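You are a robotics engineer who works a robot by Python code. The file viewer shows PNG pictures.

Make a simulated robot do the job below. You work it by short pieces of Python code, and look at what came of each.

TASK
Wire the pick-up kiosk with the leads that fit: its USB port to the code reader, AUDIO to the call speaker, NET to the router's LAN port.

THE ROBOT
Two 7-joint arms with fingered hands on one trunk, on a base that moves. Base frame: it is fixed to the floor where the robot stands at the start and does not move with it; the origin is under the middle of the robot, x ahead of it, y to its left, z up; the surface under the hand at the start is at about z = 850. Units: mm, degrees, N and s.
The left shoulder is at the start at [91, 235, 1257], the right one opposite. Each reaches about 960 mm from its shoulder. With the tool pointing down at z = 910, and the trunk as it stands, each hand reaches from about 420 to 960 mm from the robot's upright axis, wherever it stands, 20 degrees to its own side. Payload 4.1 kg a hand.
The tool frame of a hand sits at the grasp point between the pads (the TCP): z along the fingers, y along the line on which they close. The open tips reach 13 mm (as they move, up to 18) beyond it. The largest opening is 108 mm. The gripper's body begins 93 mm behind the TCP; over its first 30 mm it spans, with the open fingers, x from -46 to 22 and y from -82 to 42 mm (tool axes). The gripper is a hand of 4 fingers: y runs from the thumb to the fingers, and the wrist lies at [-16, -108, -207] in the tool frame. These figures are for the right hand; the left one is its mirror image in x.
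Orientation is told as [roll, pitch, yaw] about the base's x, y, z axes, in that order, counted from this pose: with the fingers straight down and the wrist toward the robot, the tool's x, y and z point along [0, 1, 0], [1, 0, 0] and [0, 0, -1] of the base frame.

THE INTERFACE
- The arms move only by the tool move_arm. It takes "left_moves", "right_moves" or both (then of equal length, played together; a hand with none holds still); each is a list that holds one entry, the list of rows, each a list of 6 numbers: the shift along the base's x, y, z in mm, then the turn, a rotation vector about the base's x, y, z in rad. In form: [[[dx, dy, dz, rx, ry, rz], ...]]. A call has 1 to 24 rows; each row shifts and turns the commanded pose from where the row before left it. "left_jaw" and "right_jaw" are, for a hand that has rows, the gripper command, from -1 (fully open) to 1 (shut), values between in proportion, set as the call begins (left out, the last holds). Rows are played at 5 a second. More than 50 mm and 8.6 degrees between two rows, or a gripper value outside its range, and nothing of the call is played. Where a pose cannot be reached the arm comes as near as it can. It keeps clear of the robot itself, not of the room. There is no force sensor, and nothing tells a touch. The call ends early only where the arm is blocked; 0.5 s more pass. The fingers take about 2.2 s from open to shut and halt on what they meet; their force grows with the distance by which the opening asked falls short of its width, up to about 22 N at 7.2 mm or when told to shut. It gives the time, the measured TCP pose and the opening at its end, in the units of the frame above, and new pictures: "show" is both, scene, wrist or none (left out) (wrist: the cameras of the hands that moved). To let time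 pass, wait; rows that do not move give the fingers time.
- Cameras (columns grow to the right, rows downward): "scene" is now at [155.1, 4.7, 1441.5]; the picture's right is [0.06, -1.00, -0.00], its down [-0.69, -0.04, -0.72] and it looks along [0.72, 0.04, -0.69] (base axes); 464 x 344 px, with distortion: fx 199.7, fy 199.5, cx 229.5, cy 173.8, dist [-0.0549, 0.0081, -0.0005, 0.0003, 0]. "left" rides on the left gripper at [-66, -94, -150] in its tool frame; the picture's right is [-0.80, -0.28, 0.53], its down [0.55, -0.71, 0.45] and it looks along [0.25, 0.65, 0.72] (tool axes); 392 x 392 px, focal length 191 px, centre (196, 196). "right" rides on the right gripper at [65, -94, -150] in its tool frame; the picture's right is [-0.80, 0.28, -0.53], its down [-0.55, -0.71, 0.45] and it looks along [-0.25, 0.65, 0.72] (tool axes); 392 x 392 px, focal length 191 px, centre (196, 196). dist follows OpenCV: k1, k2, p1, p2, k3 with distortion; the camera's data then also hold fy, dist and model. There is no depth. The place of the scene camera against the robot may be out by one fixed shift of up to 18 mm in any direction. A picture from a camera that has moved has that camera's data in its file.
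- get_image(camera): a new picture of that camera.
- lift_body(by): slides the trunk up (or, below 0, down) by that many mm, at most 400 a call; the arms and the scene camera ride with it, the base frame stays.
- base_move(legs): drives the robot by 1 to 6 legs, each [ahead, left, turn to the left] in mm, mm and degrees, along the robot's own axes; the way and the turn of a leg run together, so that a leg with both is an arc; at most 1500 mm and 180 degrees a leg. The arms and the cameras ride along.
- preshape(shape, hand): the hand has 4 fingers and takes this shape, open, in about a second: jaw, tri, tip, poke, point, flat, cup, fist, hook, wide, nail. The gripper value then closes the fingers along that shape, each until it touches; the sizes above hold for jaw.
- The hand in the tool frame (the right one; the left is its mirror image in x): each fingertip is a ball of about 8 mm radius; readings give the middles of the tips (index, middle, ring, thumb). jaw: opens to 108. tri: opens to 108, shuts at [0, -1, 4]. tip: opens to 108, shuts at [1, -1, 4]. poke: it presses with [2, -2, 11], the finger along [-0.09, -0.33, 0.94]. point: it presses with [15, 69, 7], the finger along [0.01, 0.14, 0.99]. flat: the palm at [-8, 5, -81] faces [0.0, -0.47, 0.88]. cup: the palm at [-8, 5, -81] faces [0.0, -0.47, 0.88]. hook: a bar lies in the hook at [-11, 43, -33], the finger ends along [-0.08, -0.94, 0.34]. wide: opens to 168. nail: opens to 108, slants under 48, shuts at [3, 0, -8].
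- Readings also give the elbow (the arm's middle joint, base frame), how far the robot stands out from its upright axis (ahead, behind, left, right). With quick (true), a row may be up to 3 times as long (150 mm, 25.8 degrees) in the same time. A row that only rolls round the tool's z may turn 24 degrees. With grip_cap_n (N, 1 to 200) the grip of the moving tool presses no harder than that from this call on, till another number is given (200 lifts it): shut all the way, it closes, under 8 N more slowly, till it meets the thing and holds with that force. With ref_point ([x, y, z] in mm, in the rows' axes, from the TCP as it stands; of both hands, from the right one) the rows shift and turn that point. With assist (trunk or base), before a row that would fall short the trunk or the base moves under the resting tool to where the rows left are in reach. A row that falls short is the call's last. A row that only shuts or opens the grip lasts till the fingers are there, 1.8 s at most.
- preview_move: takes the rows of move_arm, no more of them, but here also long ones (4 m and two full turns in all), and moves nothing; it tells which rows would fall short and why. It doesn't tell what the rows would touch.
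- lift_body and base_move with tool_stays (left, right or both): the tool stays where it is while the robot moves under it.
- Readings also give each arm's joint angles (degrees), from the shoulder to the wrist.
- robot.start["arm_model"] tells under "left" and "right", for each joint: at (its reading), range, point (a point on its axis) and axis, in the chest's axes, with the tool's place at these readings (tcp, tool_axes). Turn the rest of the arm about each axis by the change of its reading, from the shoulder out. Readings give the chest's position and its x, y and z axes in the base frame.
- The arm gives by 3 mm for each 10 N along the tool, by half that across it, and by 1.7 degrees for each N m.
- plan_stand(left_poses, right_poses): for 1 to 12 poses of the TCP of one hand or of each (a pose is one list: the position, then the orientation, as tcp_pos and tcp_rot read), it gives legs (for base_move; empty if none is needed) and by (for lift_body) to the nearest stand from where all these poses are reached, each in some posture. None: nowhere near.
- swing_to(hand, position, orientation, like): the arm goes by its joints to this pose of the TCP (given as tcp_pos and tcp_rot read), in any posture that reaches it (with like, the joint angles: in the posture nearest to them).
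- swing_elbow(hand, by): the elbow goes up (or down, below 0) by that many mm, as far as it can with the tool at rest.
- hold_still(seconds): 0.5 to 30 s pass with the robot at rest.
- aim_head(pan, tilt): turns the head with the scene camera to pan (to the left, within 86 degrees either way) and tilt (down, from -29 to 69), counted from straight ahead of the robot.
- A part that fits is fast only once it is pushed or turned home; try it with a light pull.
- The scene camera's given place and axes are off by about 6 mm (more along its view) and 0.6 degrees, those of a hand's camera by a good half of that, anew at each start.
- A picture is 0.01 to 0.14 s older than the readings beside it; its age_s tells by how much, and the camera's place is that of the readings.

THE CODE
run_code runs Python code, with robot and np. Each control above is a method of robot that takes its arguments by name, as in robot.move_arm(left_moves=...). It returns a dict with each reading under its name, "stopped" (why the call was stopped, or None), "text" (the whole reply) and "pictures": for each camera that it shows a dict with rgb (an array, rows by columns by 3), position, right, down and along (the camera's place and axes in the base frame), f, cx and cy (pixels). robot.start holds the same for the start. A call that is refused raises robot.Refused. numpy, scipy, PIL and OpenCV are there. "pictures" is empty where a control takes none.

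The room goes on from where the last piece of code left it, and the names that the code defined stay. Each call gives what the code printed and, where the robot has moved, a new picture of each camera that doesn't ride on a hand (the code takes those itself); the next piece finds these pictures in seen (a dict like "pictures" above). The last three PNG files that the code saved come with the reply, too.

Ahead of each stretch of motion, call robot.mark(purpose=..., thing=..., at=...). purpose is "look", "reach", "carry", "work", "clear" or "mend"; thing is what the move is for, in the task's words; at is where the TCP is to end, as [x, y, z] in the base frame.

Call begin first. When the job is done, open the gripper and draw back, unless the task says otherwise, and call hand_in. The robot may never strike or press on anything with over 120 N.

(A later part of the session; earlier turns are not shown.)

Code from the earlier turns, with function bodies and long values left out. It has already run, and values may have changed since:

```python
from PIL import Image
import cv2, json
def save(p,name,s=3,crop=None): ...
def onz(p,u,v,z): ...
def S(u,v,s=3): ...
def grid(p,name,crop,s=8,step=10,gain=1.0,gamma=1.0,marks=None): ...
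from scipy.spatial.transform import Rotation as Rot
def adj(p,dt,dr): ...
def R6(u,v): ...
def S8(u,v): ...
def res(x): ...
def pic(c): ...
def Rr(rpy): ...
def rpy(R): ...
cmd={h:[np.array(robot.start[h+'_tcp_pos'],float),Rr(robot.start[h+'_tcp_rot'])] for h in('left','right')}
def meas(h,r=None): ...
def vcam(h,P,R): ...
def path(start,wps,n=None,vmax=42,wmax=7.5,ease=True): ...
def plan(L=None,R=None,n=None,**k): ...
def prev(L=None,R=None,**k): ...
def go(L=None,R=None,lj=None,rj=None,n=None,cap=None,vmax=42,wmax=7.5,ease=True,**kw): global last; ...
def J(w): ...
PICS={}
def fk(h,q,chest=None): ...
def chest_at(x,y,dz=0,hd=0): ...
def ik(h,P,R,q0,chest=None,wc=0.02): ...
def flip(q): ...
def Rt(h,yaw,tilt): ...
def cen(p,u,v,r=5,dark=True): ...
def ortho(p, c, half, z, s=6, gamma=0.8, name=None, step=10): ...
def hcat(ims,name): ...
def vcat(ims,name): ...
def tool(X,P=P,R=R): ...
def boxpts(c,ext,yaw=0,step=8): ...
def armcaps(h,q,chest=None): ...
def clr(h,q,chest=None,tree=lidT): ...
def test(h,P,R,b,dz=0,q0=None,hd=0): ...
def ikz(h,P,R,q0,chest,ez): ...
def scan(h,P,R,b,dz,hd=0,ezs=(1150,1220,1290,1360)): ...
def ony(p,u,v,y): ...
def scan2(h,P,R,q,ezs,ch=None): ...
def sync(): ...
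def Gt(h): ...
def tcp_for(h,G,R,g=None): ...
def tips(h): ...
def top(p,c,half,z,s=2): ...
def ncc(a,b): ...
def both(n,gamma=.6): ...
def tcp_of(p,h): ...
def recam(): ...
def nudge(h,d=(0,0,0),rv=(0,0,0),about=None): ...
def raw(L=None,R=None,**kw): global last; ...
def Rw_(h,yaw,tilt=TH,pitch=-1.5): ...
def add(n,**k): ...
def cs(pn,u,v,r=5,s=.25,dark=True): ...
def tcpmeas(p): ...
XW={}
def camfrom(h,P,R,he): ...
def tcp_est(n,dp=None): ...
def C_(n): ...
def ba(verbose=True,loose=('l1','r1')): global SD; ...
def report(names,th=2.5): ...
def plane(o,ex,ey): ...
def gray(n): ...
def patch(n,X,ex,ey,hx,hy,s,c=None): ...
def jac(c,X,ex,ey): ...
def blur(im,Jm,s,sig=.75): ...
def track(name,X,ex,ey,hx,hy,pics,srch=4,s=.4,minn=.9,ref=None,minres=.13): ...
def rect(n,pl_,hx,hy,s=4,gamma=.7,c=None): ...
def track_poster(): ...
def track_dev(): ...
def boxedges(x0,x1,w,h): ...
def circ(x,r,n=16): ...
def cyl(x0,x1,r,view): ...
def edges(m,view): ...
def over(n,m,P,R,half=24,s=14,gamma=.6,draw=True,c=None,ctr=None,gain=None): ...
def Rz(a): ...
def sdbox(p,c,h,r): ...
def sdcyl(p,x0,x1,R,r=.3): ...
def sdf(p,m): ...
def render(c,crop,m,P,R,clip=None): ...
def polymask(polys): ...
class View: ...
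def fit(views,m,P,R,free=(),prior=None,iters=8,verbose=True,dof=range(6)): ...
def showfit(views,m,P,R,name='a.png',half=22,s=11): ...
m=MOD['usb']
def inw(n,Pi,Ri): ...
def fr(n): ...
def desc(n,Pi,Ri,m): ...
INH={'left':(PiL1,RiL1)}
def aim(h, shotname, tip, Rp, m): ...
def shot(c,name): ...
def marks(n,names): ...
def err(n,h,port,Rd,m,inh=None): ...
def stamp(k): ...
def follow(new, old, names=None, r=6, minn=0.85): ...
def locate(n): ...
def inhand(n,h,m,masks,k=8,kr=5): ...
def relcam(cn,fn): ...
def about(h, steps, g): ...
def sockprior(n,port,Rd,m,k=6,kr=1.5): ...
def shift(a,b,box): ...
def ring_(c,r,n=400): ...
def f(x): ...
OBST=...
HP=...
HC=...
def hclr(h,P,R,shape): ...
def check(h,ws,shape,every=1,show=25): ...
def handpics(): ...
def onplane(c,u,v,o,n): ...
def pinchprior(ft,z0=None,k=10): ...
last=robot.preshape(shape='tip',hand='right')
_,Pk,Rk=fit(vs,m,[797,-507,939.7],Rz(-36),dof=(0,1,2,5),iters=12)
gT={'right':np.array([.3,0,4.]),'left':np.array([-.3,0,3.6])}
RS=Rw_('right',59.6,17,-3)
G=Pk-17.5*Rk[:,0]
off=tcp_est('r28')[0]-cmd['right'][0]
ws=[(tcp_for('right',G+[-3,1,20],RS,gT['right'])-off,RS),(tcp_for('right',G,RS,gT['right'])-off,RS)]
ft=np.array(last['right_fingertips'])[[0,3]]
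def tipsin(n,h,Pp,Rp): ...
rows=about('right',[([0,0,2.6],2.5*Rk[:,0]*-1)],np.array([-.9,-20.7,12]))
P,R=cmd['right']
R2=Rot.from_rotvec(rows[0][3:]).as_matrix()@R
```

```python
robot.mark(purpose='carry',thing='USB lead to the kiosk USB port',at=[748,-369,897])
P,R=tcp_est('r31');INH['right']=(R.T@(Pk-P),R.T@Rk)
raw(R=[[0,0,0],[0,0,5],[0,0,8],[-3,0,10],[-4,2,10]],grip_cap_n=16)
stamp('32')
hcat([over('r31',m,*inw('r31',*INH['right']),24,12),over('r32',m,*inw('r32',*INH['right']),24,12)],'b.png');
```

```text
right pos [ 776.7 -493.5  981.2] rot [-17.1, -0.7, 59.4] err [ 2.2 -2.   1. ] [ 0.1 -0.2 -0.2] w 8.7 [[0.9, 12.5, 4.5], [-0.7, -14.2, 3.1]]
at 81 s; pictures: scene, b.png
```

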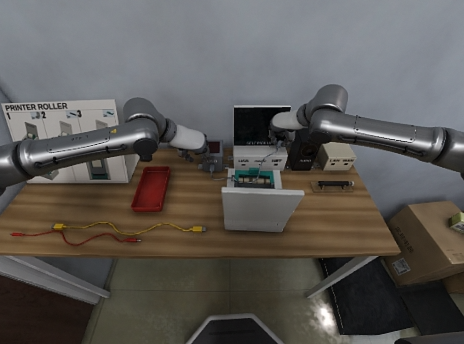

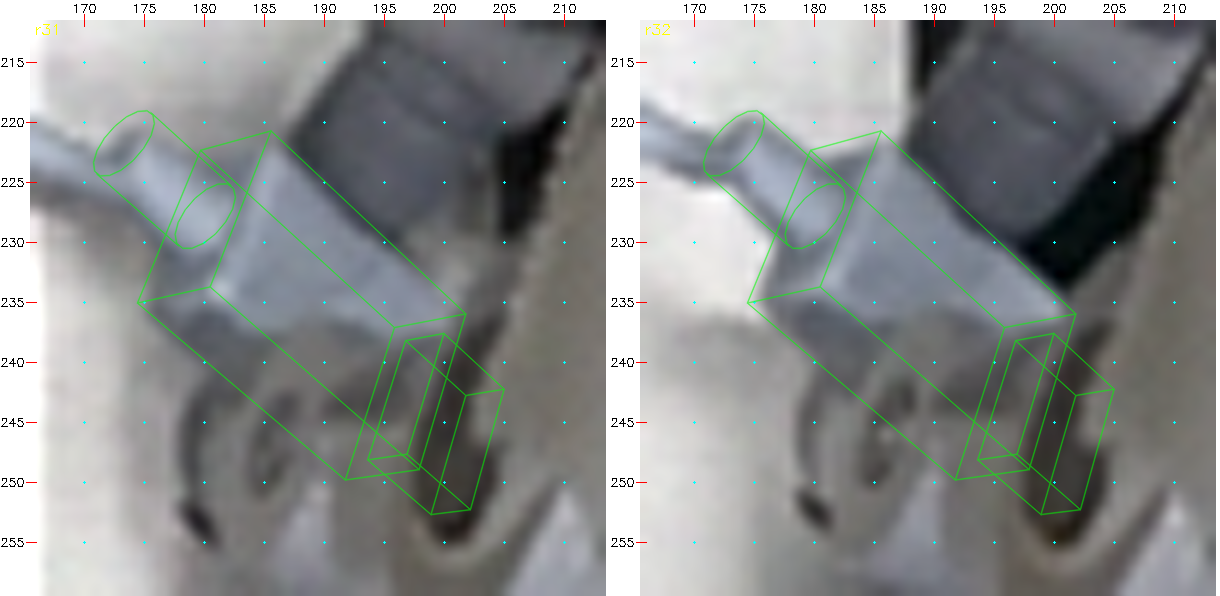

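```python
Rkk=Rz(-2.45)
RS=Rkk@INH['right'][1].T;print(rpy(RS))
ws=[([755,-460,1003],Rw_('right',70,17,-.5)),([733,-368,1003],RS)]
go(R=ws,vmax=30)
print(last['right_elbow'],clr('right',last['right_joint angles']))
stamp('33');l=PICS['l33'];r=PICS['r33']
hcat([cv2.resize(l['rgb'],None,fx=2,fy=2),cv2.resize(r['rgb'],None,fx=2,fy=2)],'a.png')
follow('l33','l23');locate('l33');track_dev();ba(False)
hcat([over('r33',m,*inw('r33',*INH['right']),24,12),over('l33',m,*inw('r33',*INH['right']),24,12)],'b.png');
```

```text
[-17.3  -0.9  87.5]
right n 6 pos [ 733.3 -369.6 1003. ] rot [-17.3, -1.1, 87.4] err [ 0.3 -1.6  0. ] [ 0.2 -0.  -0.1] w 8.7
[483.4, -764.1, 1211.9] [210, 87, 85, 140, 152, 81]
l33 2 dp [0.1 0.3 0.2] rms 0.41 tcp-cmd [ 0.6 -2.3 -1.4]
kLabU 15; kLabA 12; kLabN 14; 10; winNL 10; winNR 16; winFL 15; winFR 12; prFarLL 19; prFarLR 15; prFarRR 11; prFarRL 20; scr 4; scr 4; scr 7; scr 3;
at 83 s; pictures: scene, a.png, b.png
```

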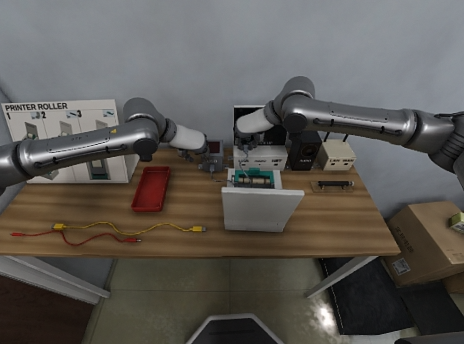

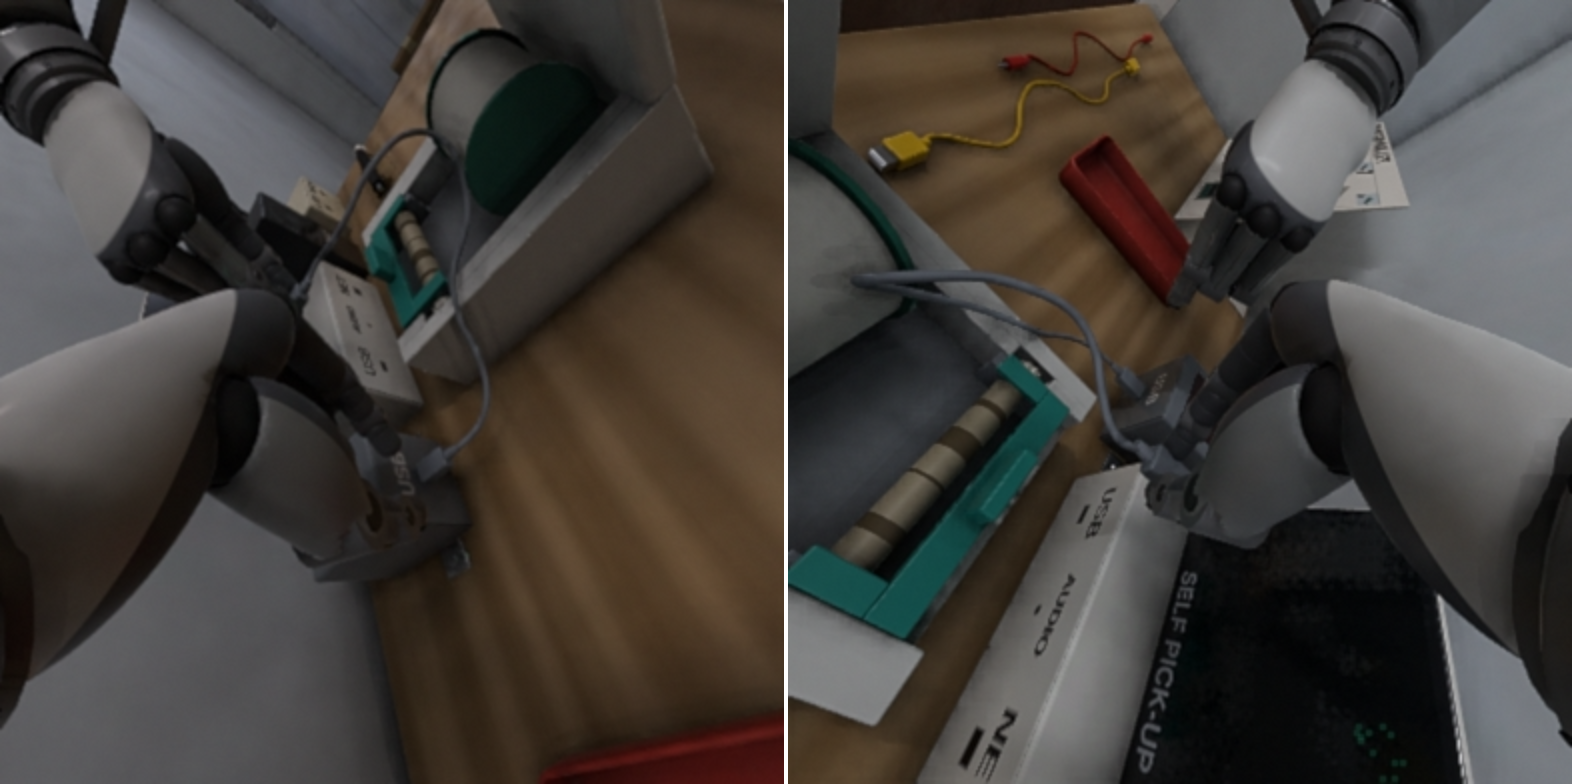

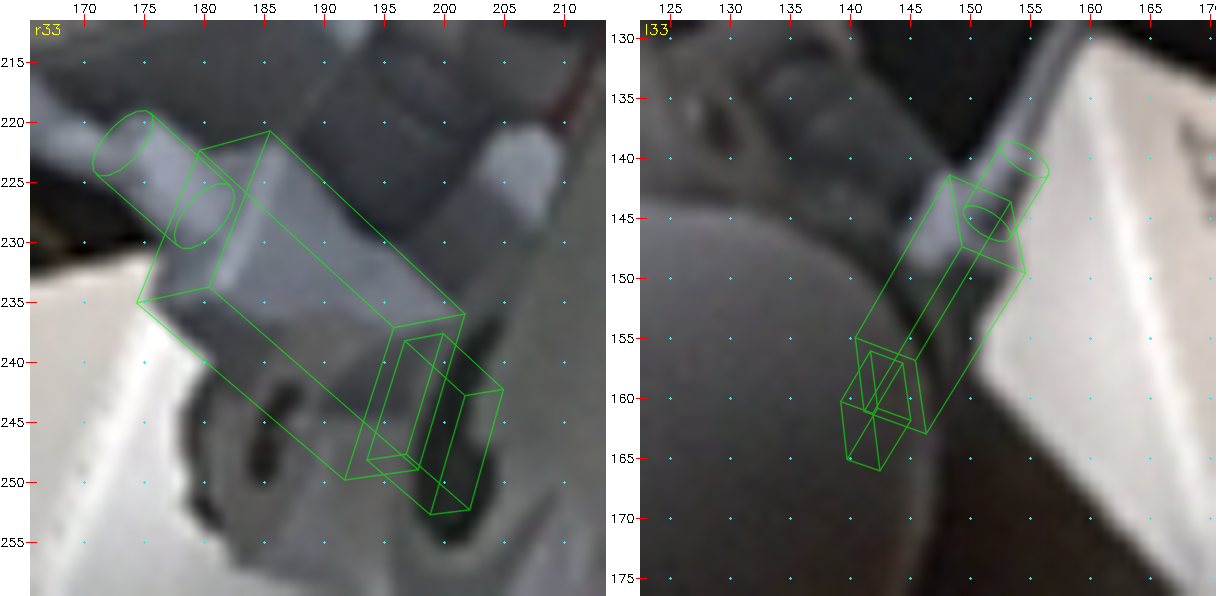

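```python
thT2=[(230,215),(211,225),(205,232),(201.5,238),(196,238),(190,235.5),(184,236.5),(181,240),(177,247),(175,275),(230,275)]
cdT=[(174,217),(171,227),(155,224),(155,205)]
ftR=np.array(last['right_fingertips'])[[0,3]]
lm=[[(100,140),(130,142.5),(138,146),(144,151),(146,150.5),(151,151.5),(153,153),(153,162),(150,185),(100,185)],[(150,139),(156,141),(162,128),(155,126)]]
P0,R0_=INH['right']
vs=[View('r32',[thT2,cdT],fr('r32'),w=.7),View('r33',[thT2,cdT],fr('r33'),w=.7),View('l33',lm,fr('r33'),w=.5)]
_,Pi,Ri=fit(vs,m,P0,R0_,iters=8,prior=lambda mm,P,R:np.r_[(P-P0)*3,Rot.from_matrix(R@R0_.T).as_rotvec()*57*3])
print('shift',R0_.T@(Pi-P0),np.degrees(Rot.from_matrix(R0_.T@Ri).as_rotvec()),'tips',(ftR-Pi)@Ri)
INH['right']=(Pi,Ri);showfit(vs,m,Pi,Ri,'a.png')
axk=Rkk[:,0];pk=XW['kUSB'].copy();err('r33','right',pk,Rkk,m)
w1=aim('right','r33',pk-7*axk+[0,0,60],Rkk,m);w2=aim('right','r33',pk-6*axk+[0,0,20],Rkk,m);w3=aim('right','r33',pk-2.5*axk,Rkk,m);w4=aim('right','r33',pk+9*axk,Rkk,m)
for w in(w1,w2,w3,w4):print(w[0],{k:v for k,v in hclr('right',*w,'tip').items() if v[0]<20},clr('right',ik('right',*w,np.array(last['right_joint angles']))[0])[:3])
```

```text
it 3 P [-14.73, -0.92, 13.97] rpy [179.5, -17.2, 179.8] {} sd [0.06, 0.07, 0.09, 0.08, 0.06, 0.05]
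shift [-0.  -0.4  0.9] [ 0.3 -0.1  0.2] tips [[-17.7  13.4   4.6]
 [-16.7 -13.3   6.1]]
r33 tip-port (axial,left,up) [-3.18, -1.08, 104.0] rpy [ 0.5 -0.1  0.1]
[ 729.3 -366.6  959. ] {} [196, 58, 58]
[ 730.3 -366.7  919. ] {'printer': (4, 1)} [189, 45, 47]
[ 733.7 -366.8  899. ] {'kiosk': (9, 6), 'printer': (3, 2)} [184, 47, 50]
[ 745.2 -367.3  899. ] {'kiosk': (4, 8), 'printer': (9, 2)} [181, 56, 62]
at 83 s; pictures: a.png
```

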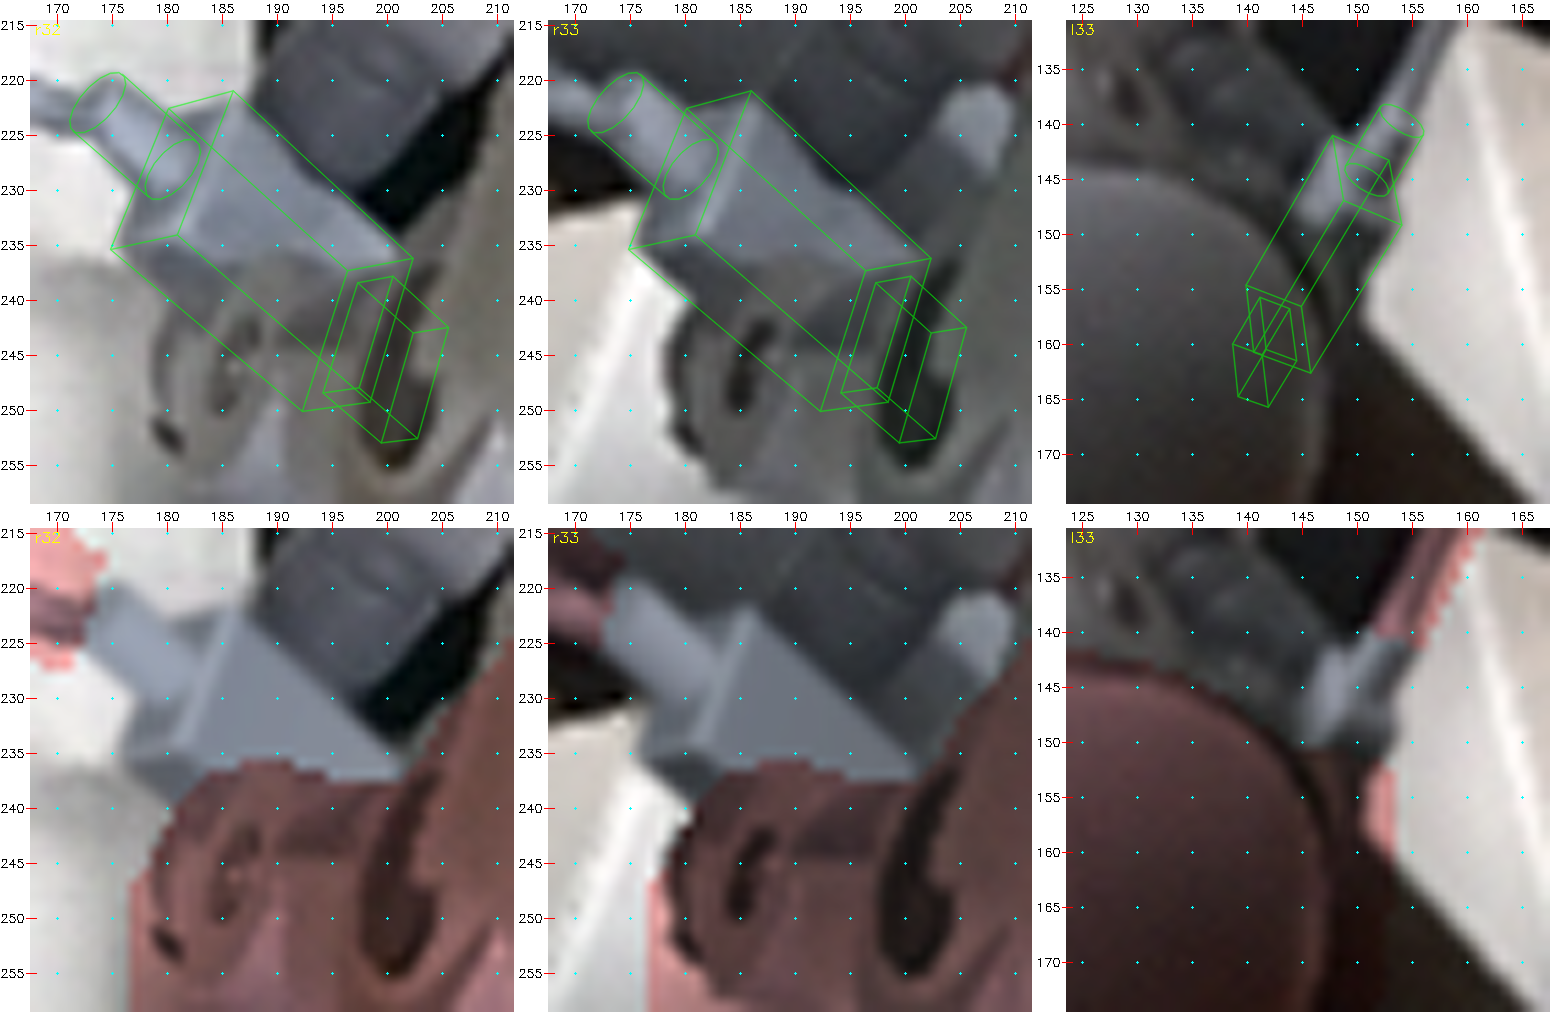

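```python
w2=aim('right','r33',pk-4.5*axk+[0,0,22],Rkk,m);w1=aim('right','r33',pk-5.5*axk+[0,0,55],Rkk,m)
go(R=[w1,w2],vmax=20)
print(last['right_elbow'],clr('right',last['right_joint angles']))
stamp('34');l=PICS['l34'];r=PICS['r34']
hcat([cv2.resize(l['rgb'],None,fx=2,fy=2),cv2.resize(r['rgb'],None,fx=2,fy=2)],'a.png')
nm=[k for k in XW if not k.startswith('po')]
hcat([over('r34',m,*inw('r34',*INH['right']),24,12),grid(r,None,(60,150,260,392),4,gamma=.7,marks=marks('r34',nm))],'b.png');
```

```text
right n 6 pos [ 732.3 -367.6  920.4] rot [-17.2, -0.6, 87.4] err [ 0.6 -0.9 -0.6] [ 0.3 -0.   0. ] w 6.7
[473.2, -751.7, 1161.0] [194, 46, 45, 121, 147, 75]
at 85 s; pictures: scene, a.png, b.png
```

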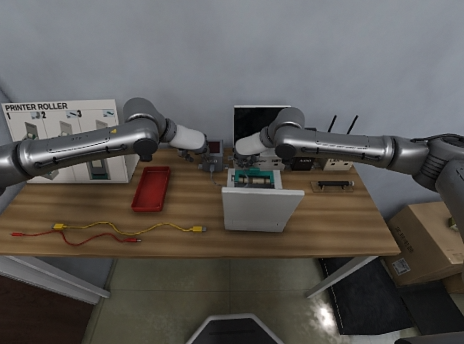

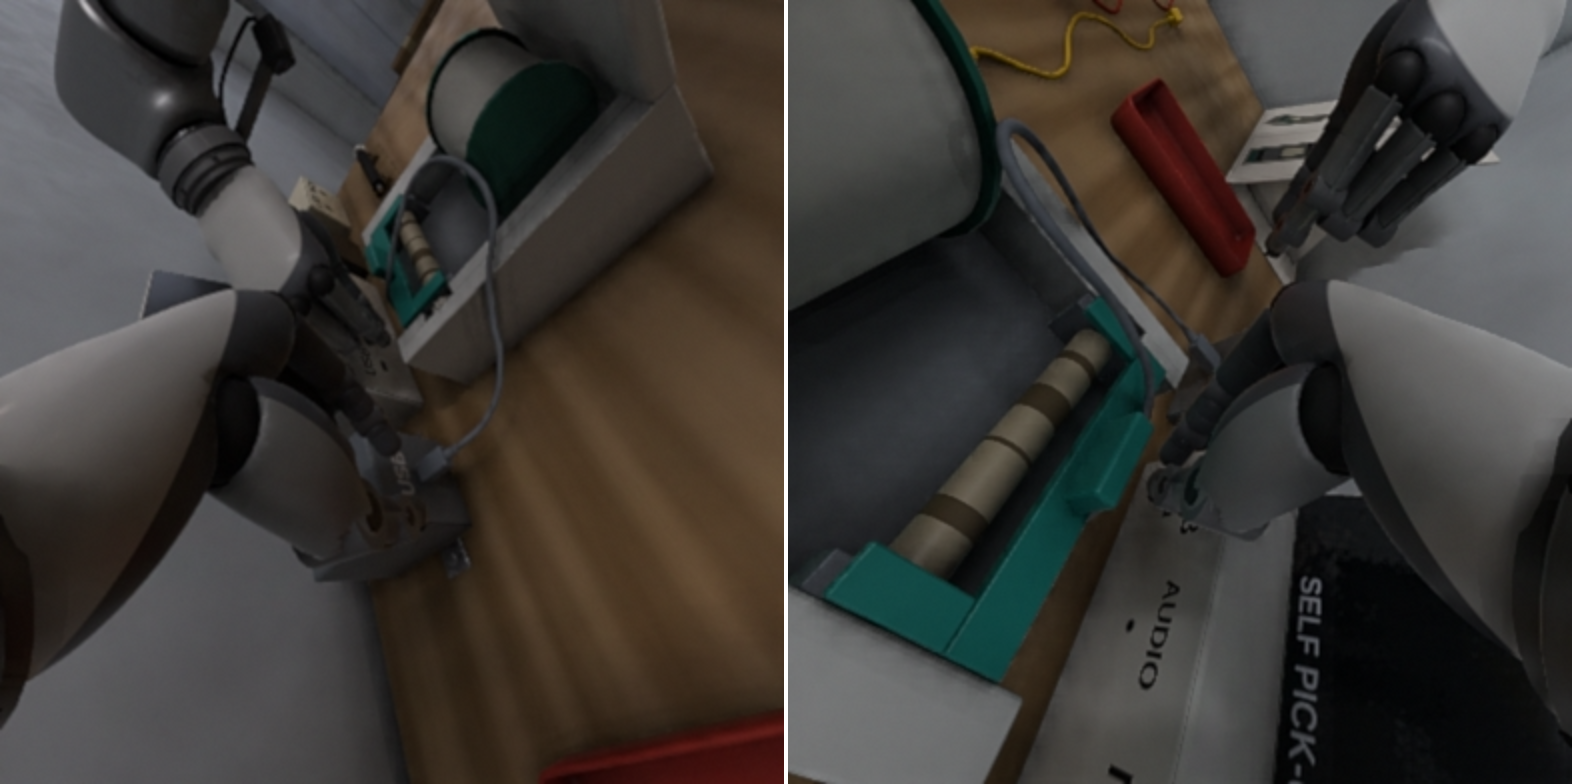

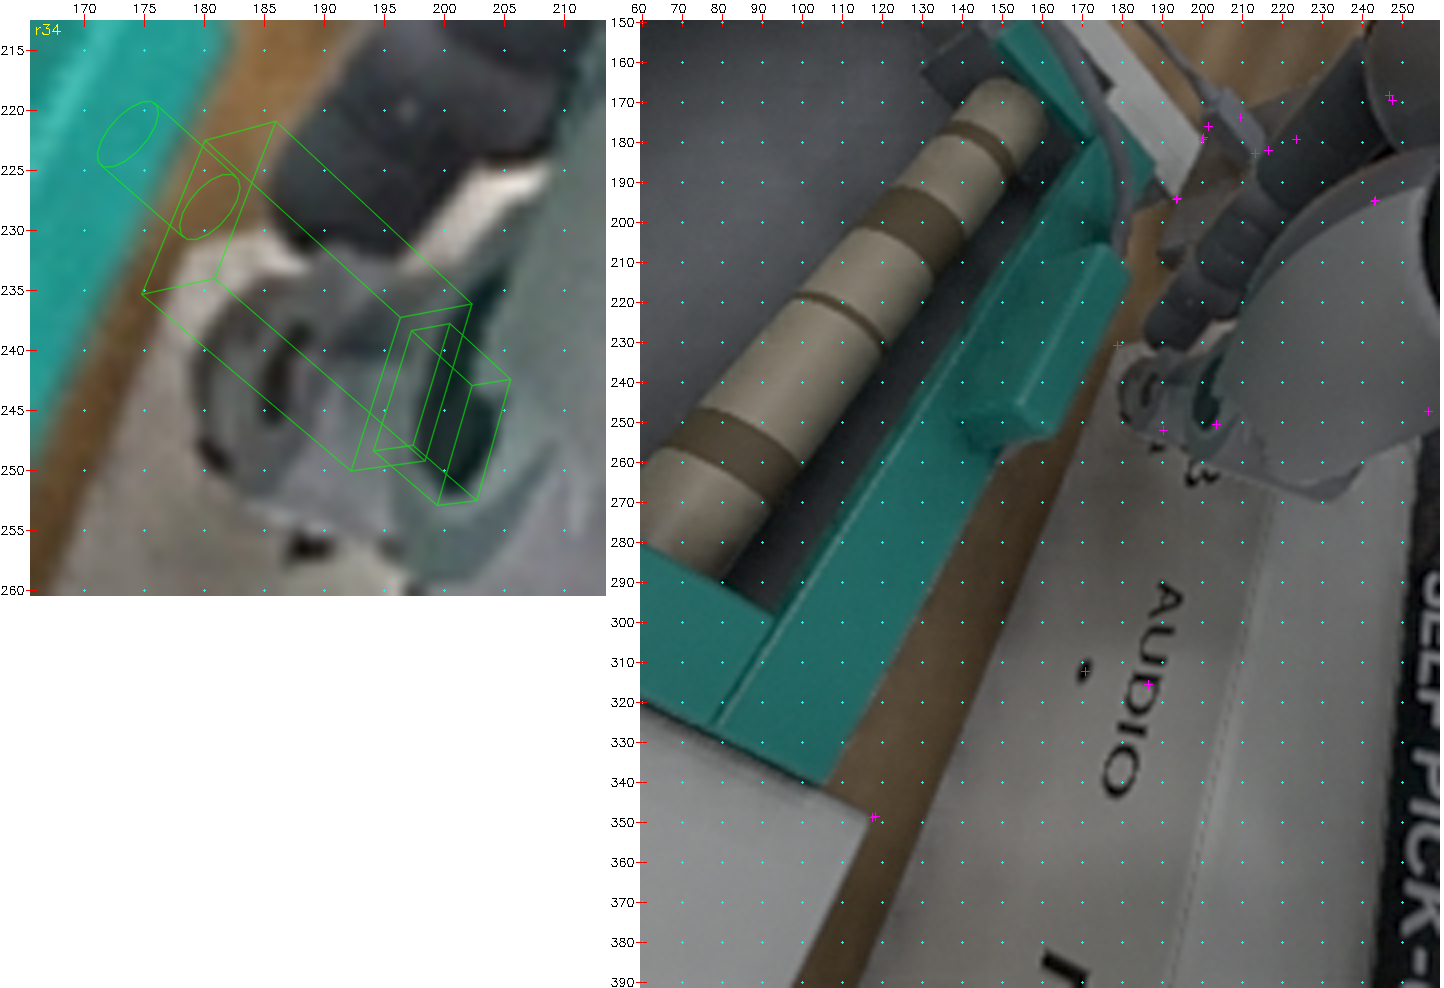

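```python
robot.mark(purpose='mend',thing='USB plug that slipped into the gap',at=[778,-365,985])
ws=[([738,-367,965],Rw_('right',87,12,0)),([778,-362,985],Rw_('right',87,0,0))]
check('right',ws,'tip',show=14)
go(R=ws,rj=J(28),vmax=25)
stamp('35');l=PICS['l35'];r=PICS['r35']
hcat([cv2.resize(l['rgb'],None,fx=2,fy=2),cv2.resize(r['rgb'],None,fx=2,fy=2)],'a.png')
grid(r,'b.png',(70,160,210,300),8,gamma=.6,marks=marks('r35',nm));
```

```text
0 [ 733. -367.  946.] e 0 m 36 lid 64 ez [ 482. -746. 1161.] {}
1 [ 742. -367.  971.] e 0 m 41 lid 98 ez [ 494. -735. 1177.] {}
2 [ 764. -364.  983.] e 0 m 52 lid 131 ez [ 513. -707. 1183.] {}
3 [ 778. -362.  985.] e 0 m 49 lid 141 ez [ 522. -688. 1184.] {}
right n 5 pos [ 778.5 -361.7  984.2] rot [-0.1, 0.0, 86.9] err [ 0.5  0.3 -0.8] [-0.  -0.1 -0.1] w 24.6
at 87 s; pictures: scene, a.png, b.png
```

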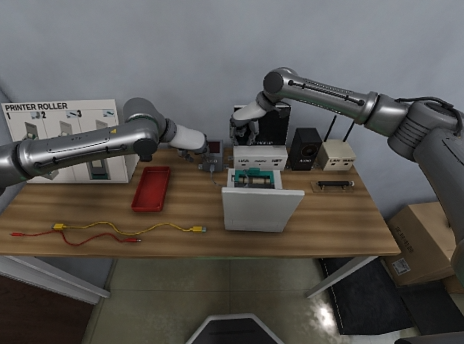

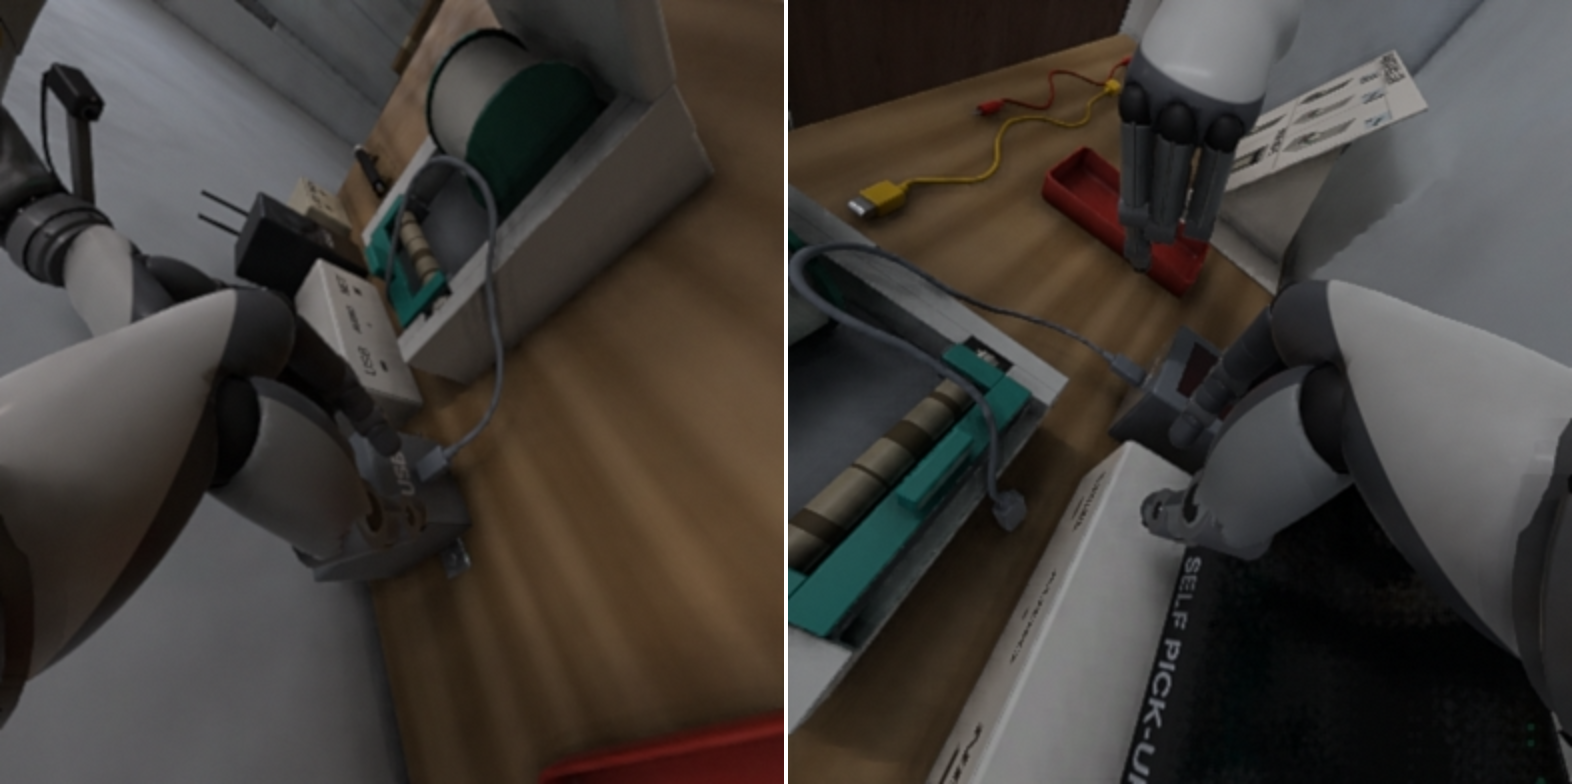

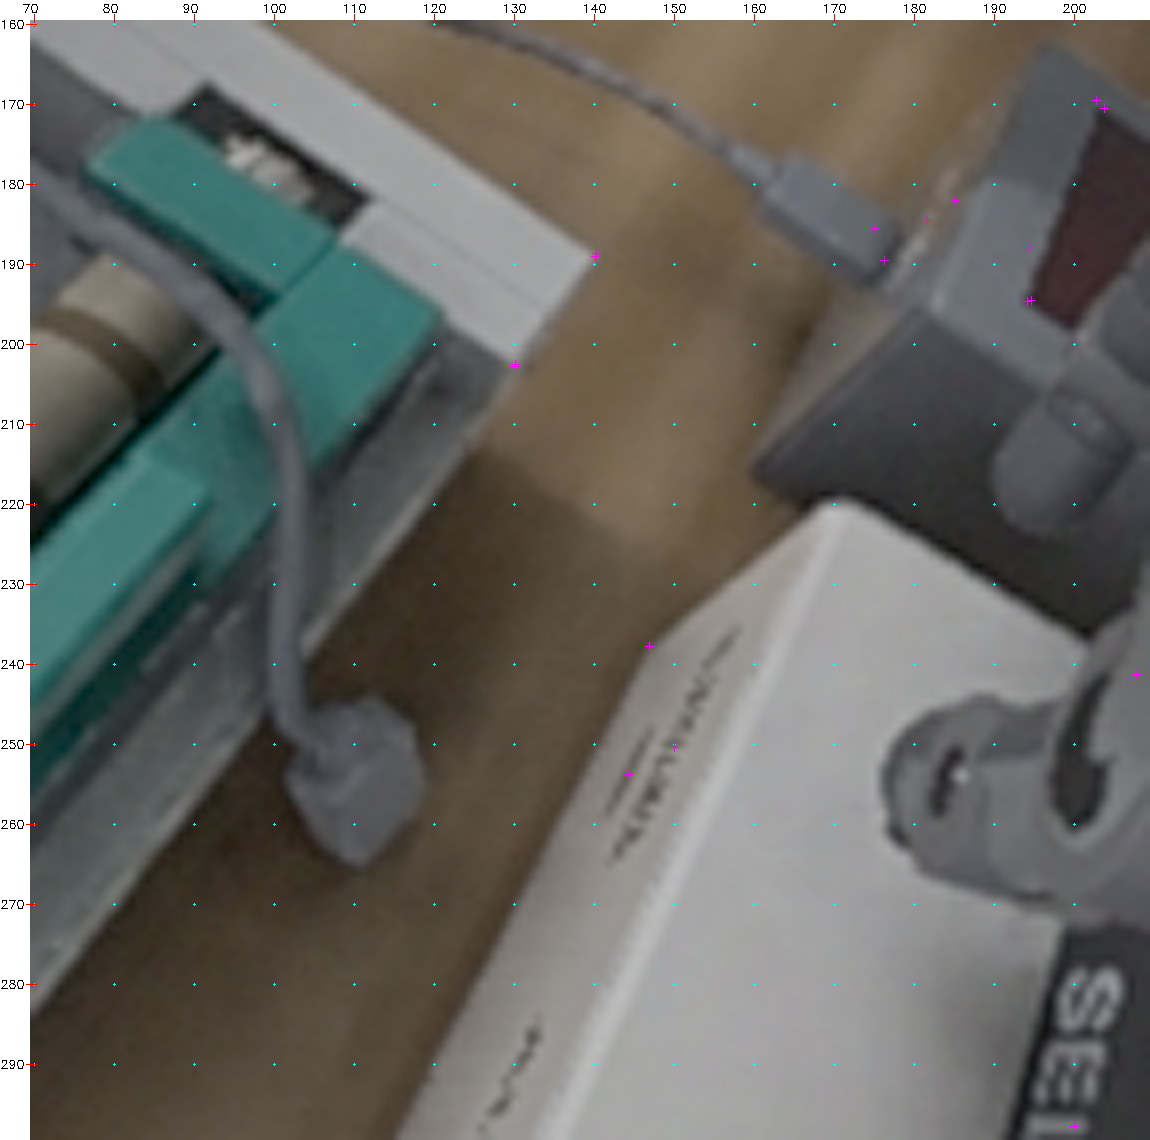

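```python
track_dev();ba(False)
a,b=XW['prFarLRp'],XW['prFarRLp'];ew=(a-b)*[1,1,0];ew/=np.linalg.norm(ew);en=np.cross(ew,[0,0,1]);print('end wall normal',en.round(3).tolist(),a,b)
for n,us in(('r11',[(117,207),(80,252),(40,300)]),('r10',[(38,276),(5,312)]),('r26',[(88,130),(86,170)]),('r35',[(126,213),(72,281)])):
    print(n,[onplane(C_(n),*u,a,en).round(1).tolist() for u in us])
print('r35 outer edge at z=900/910',[onz(C_('r35'),*u,z).round(1).tolist() for u in((126,213),(72,281)) for z in(900,910)])
for k in('kUSB','kAUD','kNET'): print(k,'gap',round(float((XW[k]-a)@en),1))
print('plug',onz(C_('r35'),105,252,890),onz(C_('r35'),111,255,875))
hcat([grid(PICS['r35'],None,(90,230,135,275),14,5,gain=2,gamma=.9),grid(PICS['r26'],None,(50,40,130,250),4,gamma=.6)],'a.png');
```

```text
kLabU 16; kLabA 13; kLabN 16; 10; winNL 11; winNR 16; winFL 15; winFR 12; prFarLL 22; prFarLR 16; prFarRR 11; prFarRL 23; scr 5; scr 5; scr 7; scr 3; end wall normal [0.995, -0.102, 0.0] [ 715.  -334.   924.3] [ 701.6 -464.2  923.4]
r11 [[713.4, -349.8, 912.2], [706.9, -412.6, 910.7], [702.2, -458.6, 908.5]]
r10 [[714.6, -337.4, 910.4], [711.2, -371.1, 908.6]]
r26 [[708.2, -400.0, 904.6], [704.4, -437.0, 906.6]]
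r35 [[722.2, -263.8, 753.5], [706.1, -420.2, 844.7]]
r35 outer edge at z=900/910 [[717.9, -336.7, 900.0], [717.6, -341.6, 910.0], [707.1, -426.5, 900.0], [707.2, -427.6, 910.0]]
kUSB gap 51.8
kAUD gap 55.5
kNET gap 59.1
plug [ 720.4 -387.3  890. ] [ 729.  -383.6  875. ]
at 87 s; pictures: a.png
```

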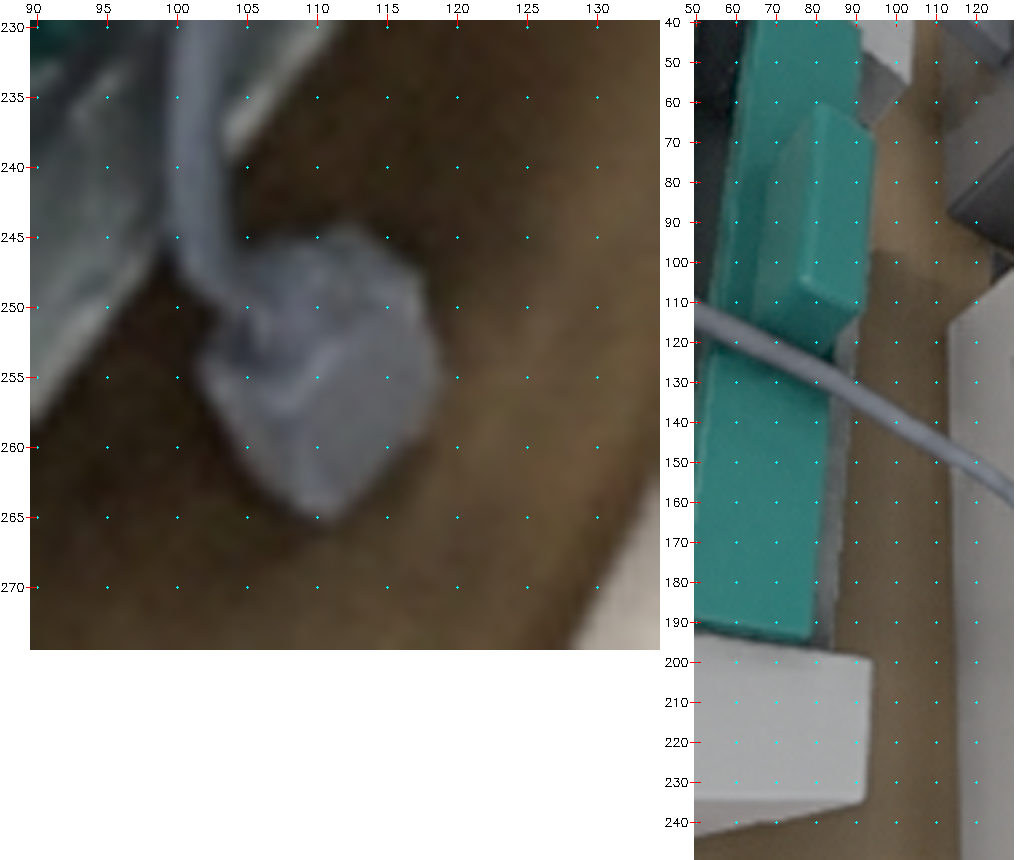

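```python
import inspect
names=['sync','J','Rr','rpy','Rz','Rt','Rw_','go','raw','nudge','about','prev','check','hclr','clr','ik','fk','scan2','chest_at','tcp_for','Gt','tips','shot','stamp','both','grid','ortho','hcat','vcat','rect','save','marks','proj','ray','tri','onz','onplane','cen','cs','relcam','C_','tcp_est','add','ba','track','track_dev','follow','locate','shift','View','fit','showfit','over','fr','inw','desc','inhand','err','aim','sockprior','pinchprior','tipsin']
s=robot.get_image(camera='scene')
sp=s['pictures']['scene'] if 'pictures' in s else s
PICS['s36']=sp
save(sp,'a.png',3)
stamp('36')
hcat([cv2.resize(PICS['l36']['rgb'],None,fx=2.2,fy=2.2,interpolation=cv2.INTER_CUBIC),cv2.resize(PICS['r36']['rgb'],None,fx=2.2,fy=2.2,interpolation=cv2.INTER_CUBIC)],'b.png')
print(HP,HC,gT)
```

```text
{'nail': [([2, 14, -8], 8), ([5, 28, -20], 10), ([8, 37.5, -43.5], 10), ([1, -14, -9], 8), ([0, -40, -22], 13), ([0, -42, -53], 17)], 'tip': [([0, 15, 4], 8), ([3, 22, -14], 10), ([7, 30, -40], 10), ([0, -16, 3], 8), ([0, -30, -18], 13), ([0, -38, -48], 17)]} [([-32, 18, -41], 8), ([-13, 18, -36], 8), ([-25, 18, -41], 8), ([-30, 0, -45], 9), ([-33, 32, -87], 12), ([-10, 36, -86], 12), ([13, 30, -87], 12), ([0, -35, -80], 20), ([65, -94, -150], 4), ([70, -105, -165], 14)] {'right': array([0.3, 0. , 4. ]), 'left': array([-0.3,  0. ,  3.6])}
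at 87 s; pictures: a.png, b.png
```

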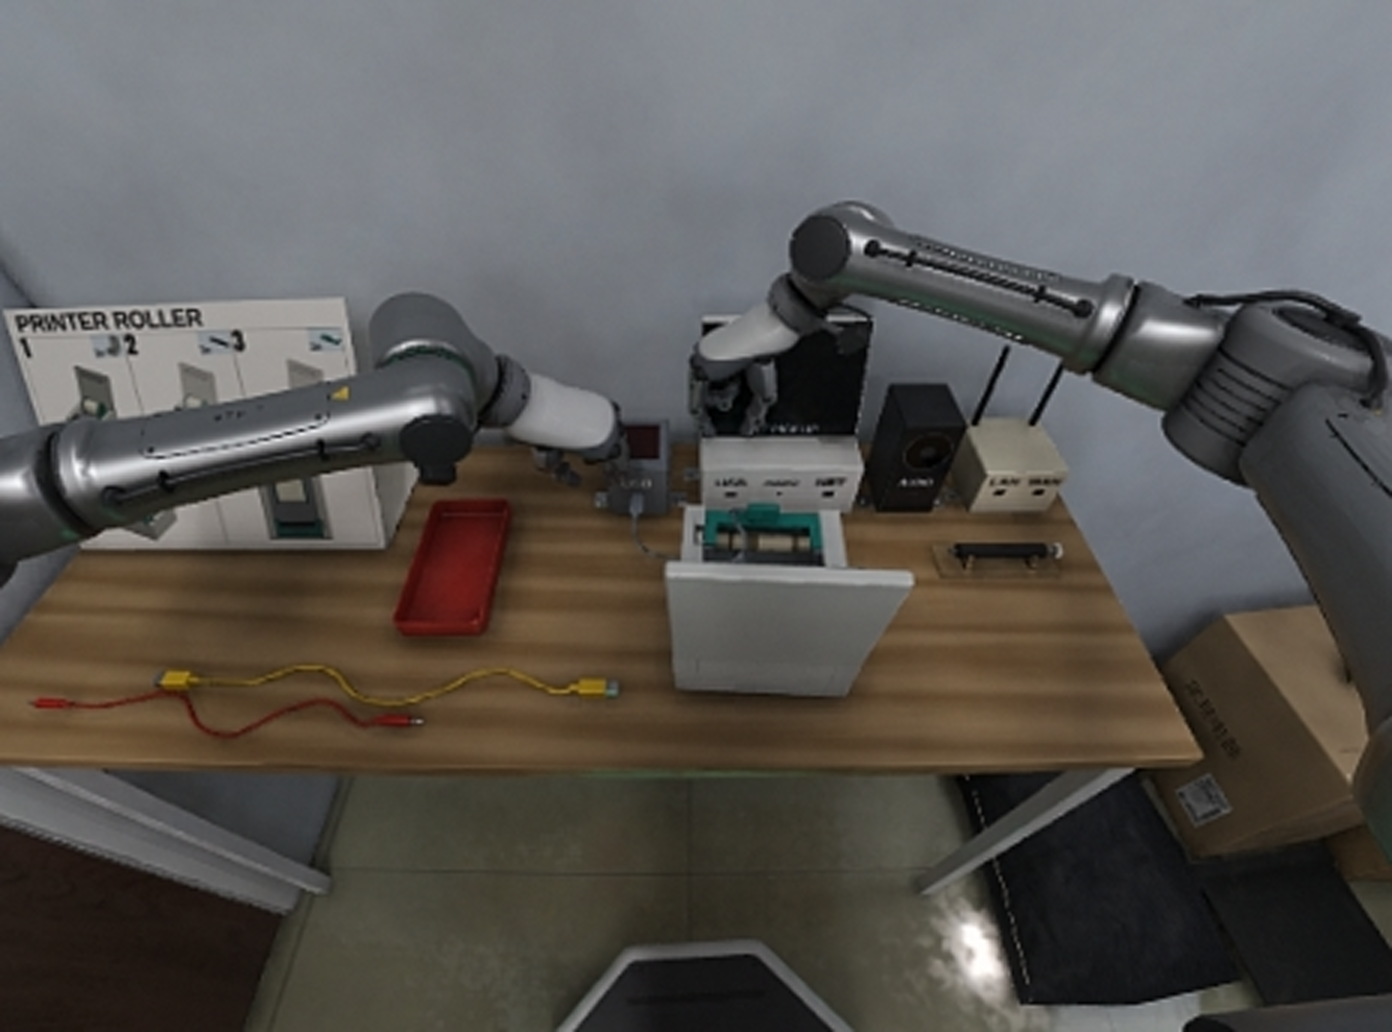

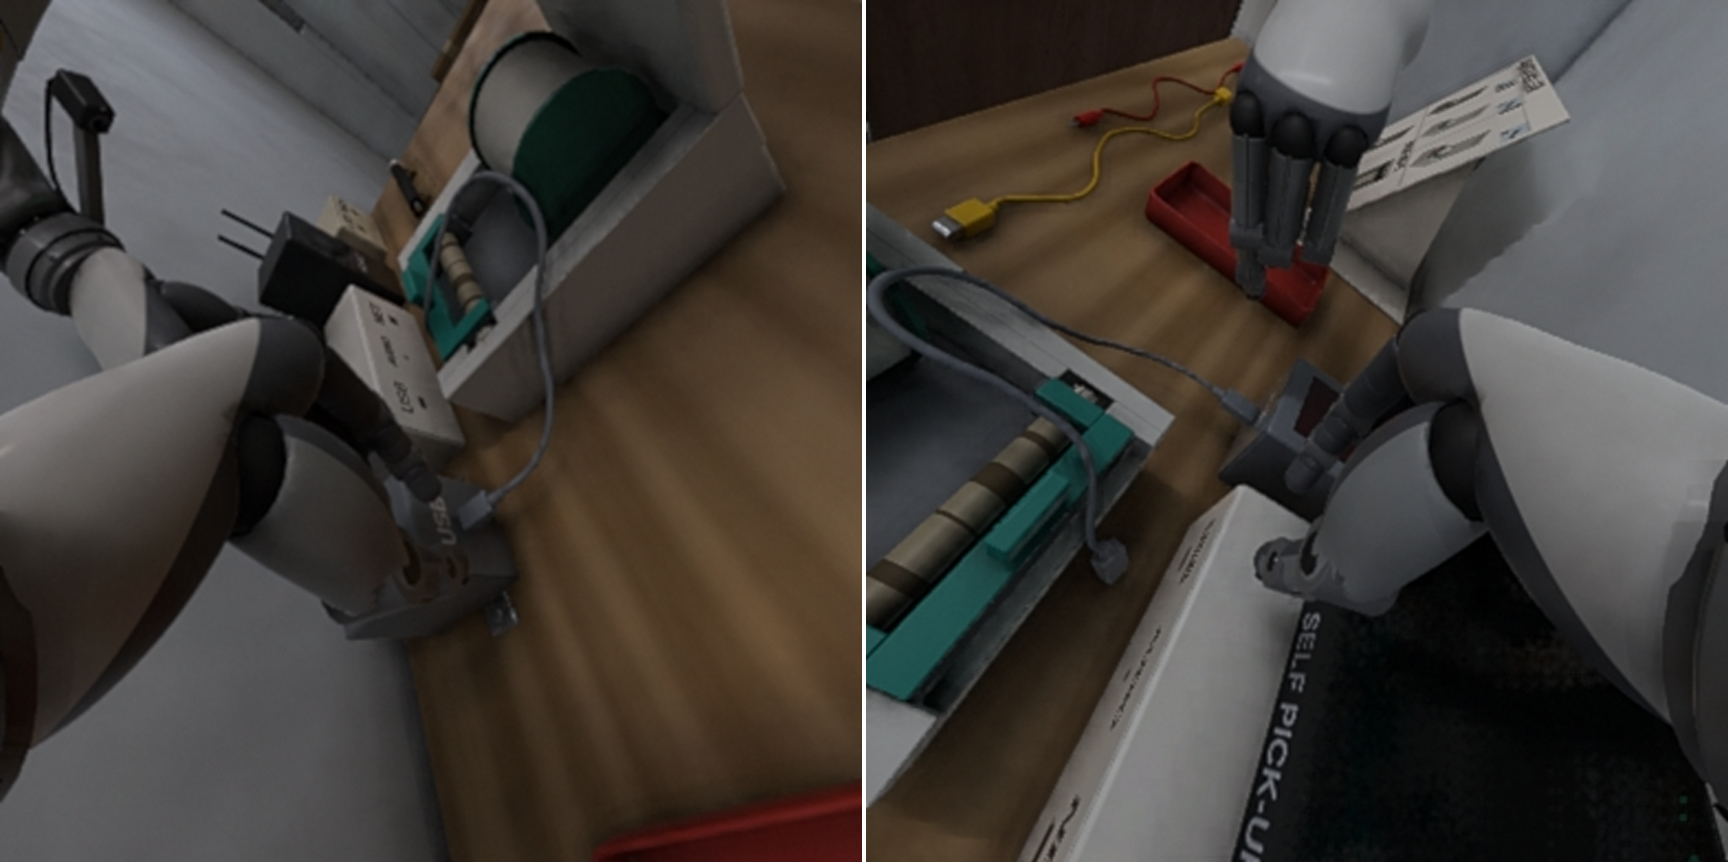

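```python
print({k:(T.data.min(0).round(),T.data.max(0).round()) for k,T in OBST.items()})
ypr=-5.6
axp=Rz(ypr)@np.array([1.,0,0])
wl=np.array([715.9,-322,913]);wr=np.array([700.8,-476.6,913])
RL=Rw_('left',-90+ypr,0,0);RR=Rw_('right',90+ypr,0,0)
print(rpy(RL),rpy(RR))
PL=tcp_for('left',wl+axp*14,RL,gT['left']);PR=tcp_for('right',wr+axp*14,RR,gT['right'])
wsL=[(PL+[0,15,50],RL),(PL+[0,0,22],RL),(PL,RL)]
wsR=[(PR+[8,-0,55],RR),(PR+[0,0,22],RR),(PR,RR)]
check('left',wsL+[(PL-axp*45,RL)],'tip')
check('right',wsR+[(PR-axp*45,RR)],'tip')
prev(L=wsL+[(PL-axp*45,RL)],R=wsR+[(PR-axp*45,RR)])
```

```text
{'kiosk': (array([ 756., -535.,  853.]), array([ 875., -334., 1086.])), 'speaker': (array([ 754., -638.,  853.]), array([ 842., -563., 1001.])), 'reader': (array([ 767., -294.,  853.]), array([ 870., -213.,  935.])), 'router': (array([ 750., -803.,  853.]), array([ 844., -685.,  935.])), 'roller': (array([ 651., -765.,  853.]), array([ 681., -624.,  886.])), 'printer': (array([ 500., -489.,  853.]), array([ 717., -290.,  968.])), 'lid': (array([ 474., -465.,  900.]), array([ 528., -282., 1104.]))}
[  0.    0.  -95.6] [ 0.   0.  84.4]
0 [ 719. -228.  975.] e 0 m 32 lid 127 ez [ 479.  161. 1182.] {}
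1 [ 726. -264.  973.] e 0 m 40 lid 124 ez [ 504.  121. 1179.] {}
2 [ 729. -292.  970.] e 0 m 48 lid 135 ez [ 522.   82. 1176.] {}
3 [ 730. -315.  960.] e 0 m 51 lid 143 ez [ 532.   51. 1169.] {}
4 [ 730. -323.  920.] e 0 m 53 lid 127 ez [ 528.   39. 1144.] {'kiosk': (19, 6), 'reader': (21, 4), 'printer': (6, 1)}
5 [ 710. -321.  917.] e 0 m 53 lid 105 ez [ 522.   54. 1140.] {'printer': (-5, 0)}
6 [ 685. -319.  917.] e 0 m 47 lid 82 ez [ 516.   69. 1140.] {'printer': (-5, 0)}
0 [ 768. -390.  985.] e 0 m 50 lid 149 ez [ 510. -714. 1188.] {}
1 [ 752. -432.  983.] e 0 m 50 lid 158 ez [ 487. -750. 1185.] {}
2 [ 738. -462.  980.] e 0 m 47 lid 162 ez [ 468. -774. 1184.] {}
3 [ 727. -477.  975.] e 0 m 44 lid 160 ez [ 455. -789. 1181.] {}
4 [ 717. -478.  955.] e 0 m 43 lid 145 ez [ 447. -793. 1170.] {'printer': (24, 0)}
5 [ 715. -478.  918.] e 0 m 44 lid 131 ez [ 443. -789. 1148.] {'kiosk': (18, 6), 'printer': (5, 1)}
6 [ 693. -476.  917.] e 0 m 39 lid 109 ez [ 432. -801. 1149.] {'printer': (-4, 0)}
7 [ 670. -474.  917.] e 0 m 34 lid 89 ez [ 420. -812. 1151.] {'printer': (-4, 0)}
8 every row is in reach
left fingertips at the last pose, as now bent (base frame): [[684.0, -339.0, 912.0], [696.0, -317.0, 968.0], [713.0, -315.0, 976.0], [689.0, -300.0, 914.0]]
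right fingertips at the last pose, as now bent (base frame): [[673.0, -454.0, 913.0], [680.0, -479.0, 968.0], [697.0, -485.0, 977.0], [670.0, -497.0, 913.0]]
at 87 s; pictures: scene
```

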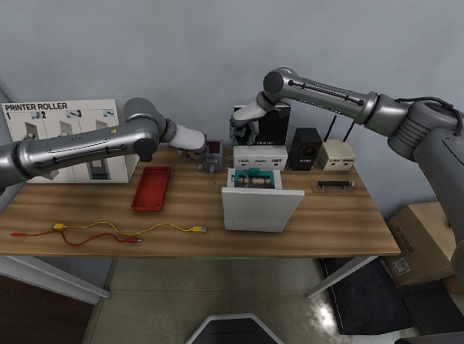

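```python
robot.mark(purpose='reach',thing='printer in front of the kiosk ports',at=PR.round().tolist())
go(L=wsL,R=wsR,lj=1,rj=1,cap=20,vmax=36)
stamp('37')
print(tips('left'),tips('right'),last['left_fingertips'],last['right_fingertips'])
hcat([cv2.resize(PICS['l37']['rgb'],None,fx=2.2,fy=2.2,interpolation=cv2.INTER_CUBIC),cv2.resize(PICS['r37']['rgb'],None,fx=2.2,fy=2.2,interpolation=cv2.INTER_CUBIC)],'b.png')
```

```text
left n 7 pos [ 730.8 -325.8  915.2] rot [0.1, 0.3, -95.5] err [ 0.7 -2.4 -1.4] [ 0.3 -0.1  0.1] w 0.1
right n 7 pos [ 717.6 -477.9  917.1] rot [0.0, -0.1, 84.3] err [2.6 0.1 0.1] [ 0.1 -0.  -0.1] w 0.3
[[ 727.9 -330.6  911.7]
 [ 729.3 -320.8  911.3]] [[ 716.1 -474.1  913.5]
 [ 715.1 -482.2  914.7]] [[-2.4, 5.1, 3.5], [9.6, -3.7, -63.7], [27.4, -5.0, -70.3], [-2.0, -4.8, 3.9]] [[1.9, 3.6, 3.6], [-8.6, -3.8, -64.0], [-27.5, -5.3, -71.2], [2.1, -4.5, 2.4]]
at 90 s; pictures: scene, b.png
```

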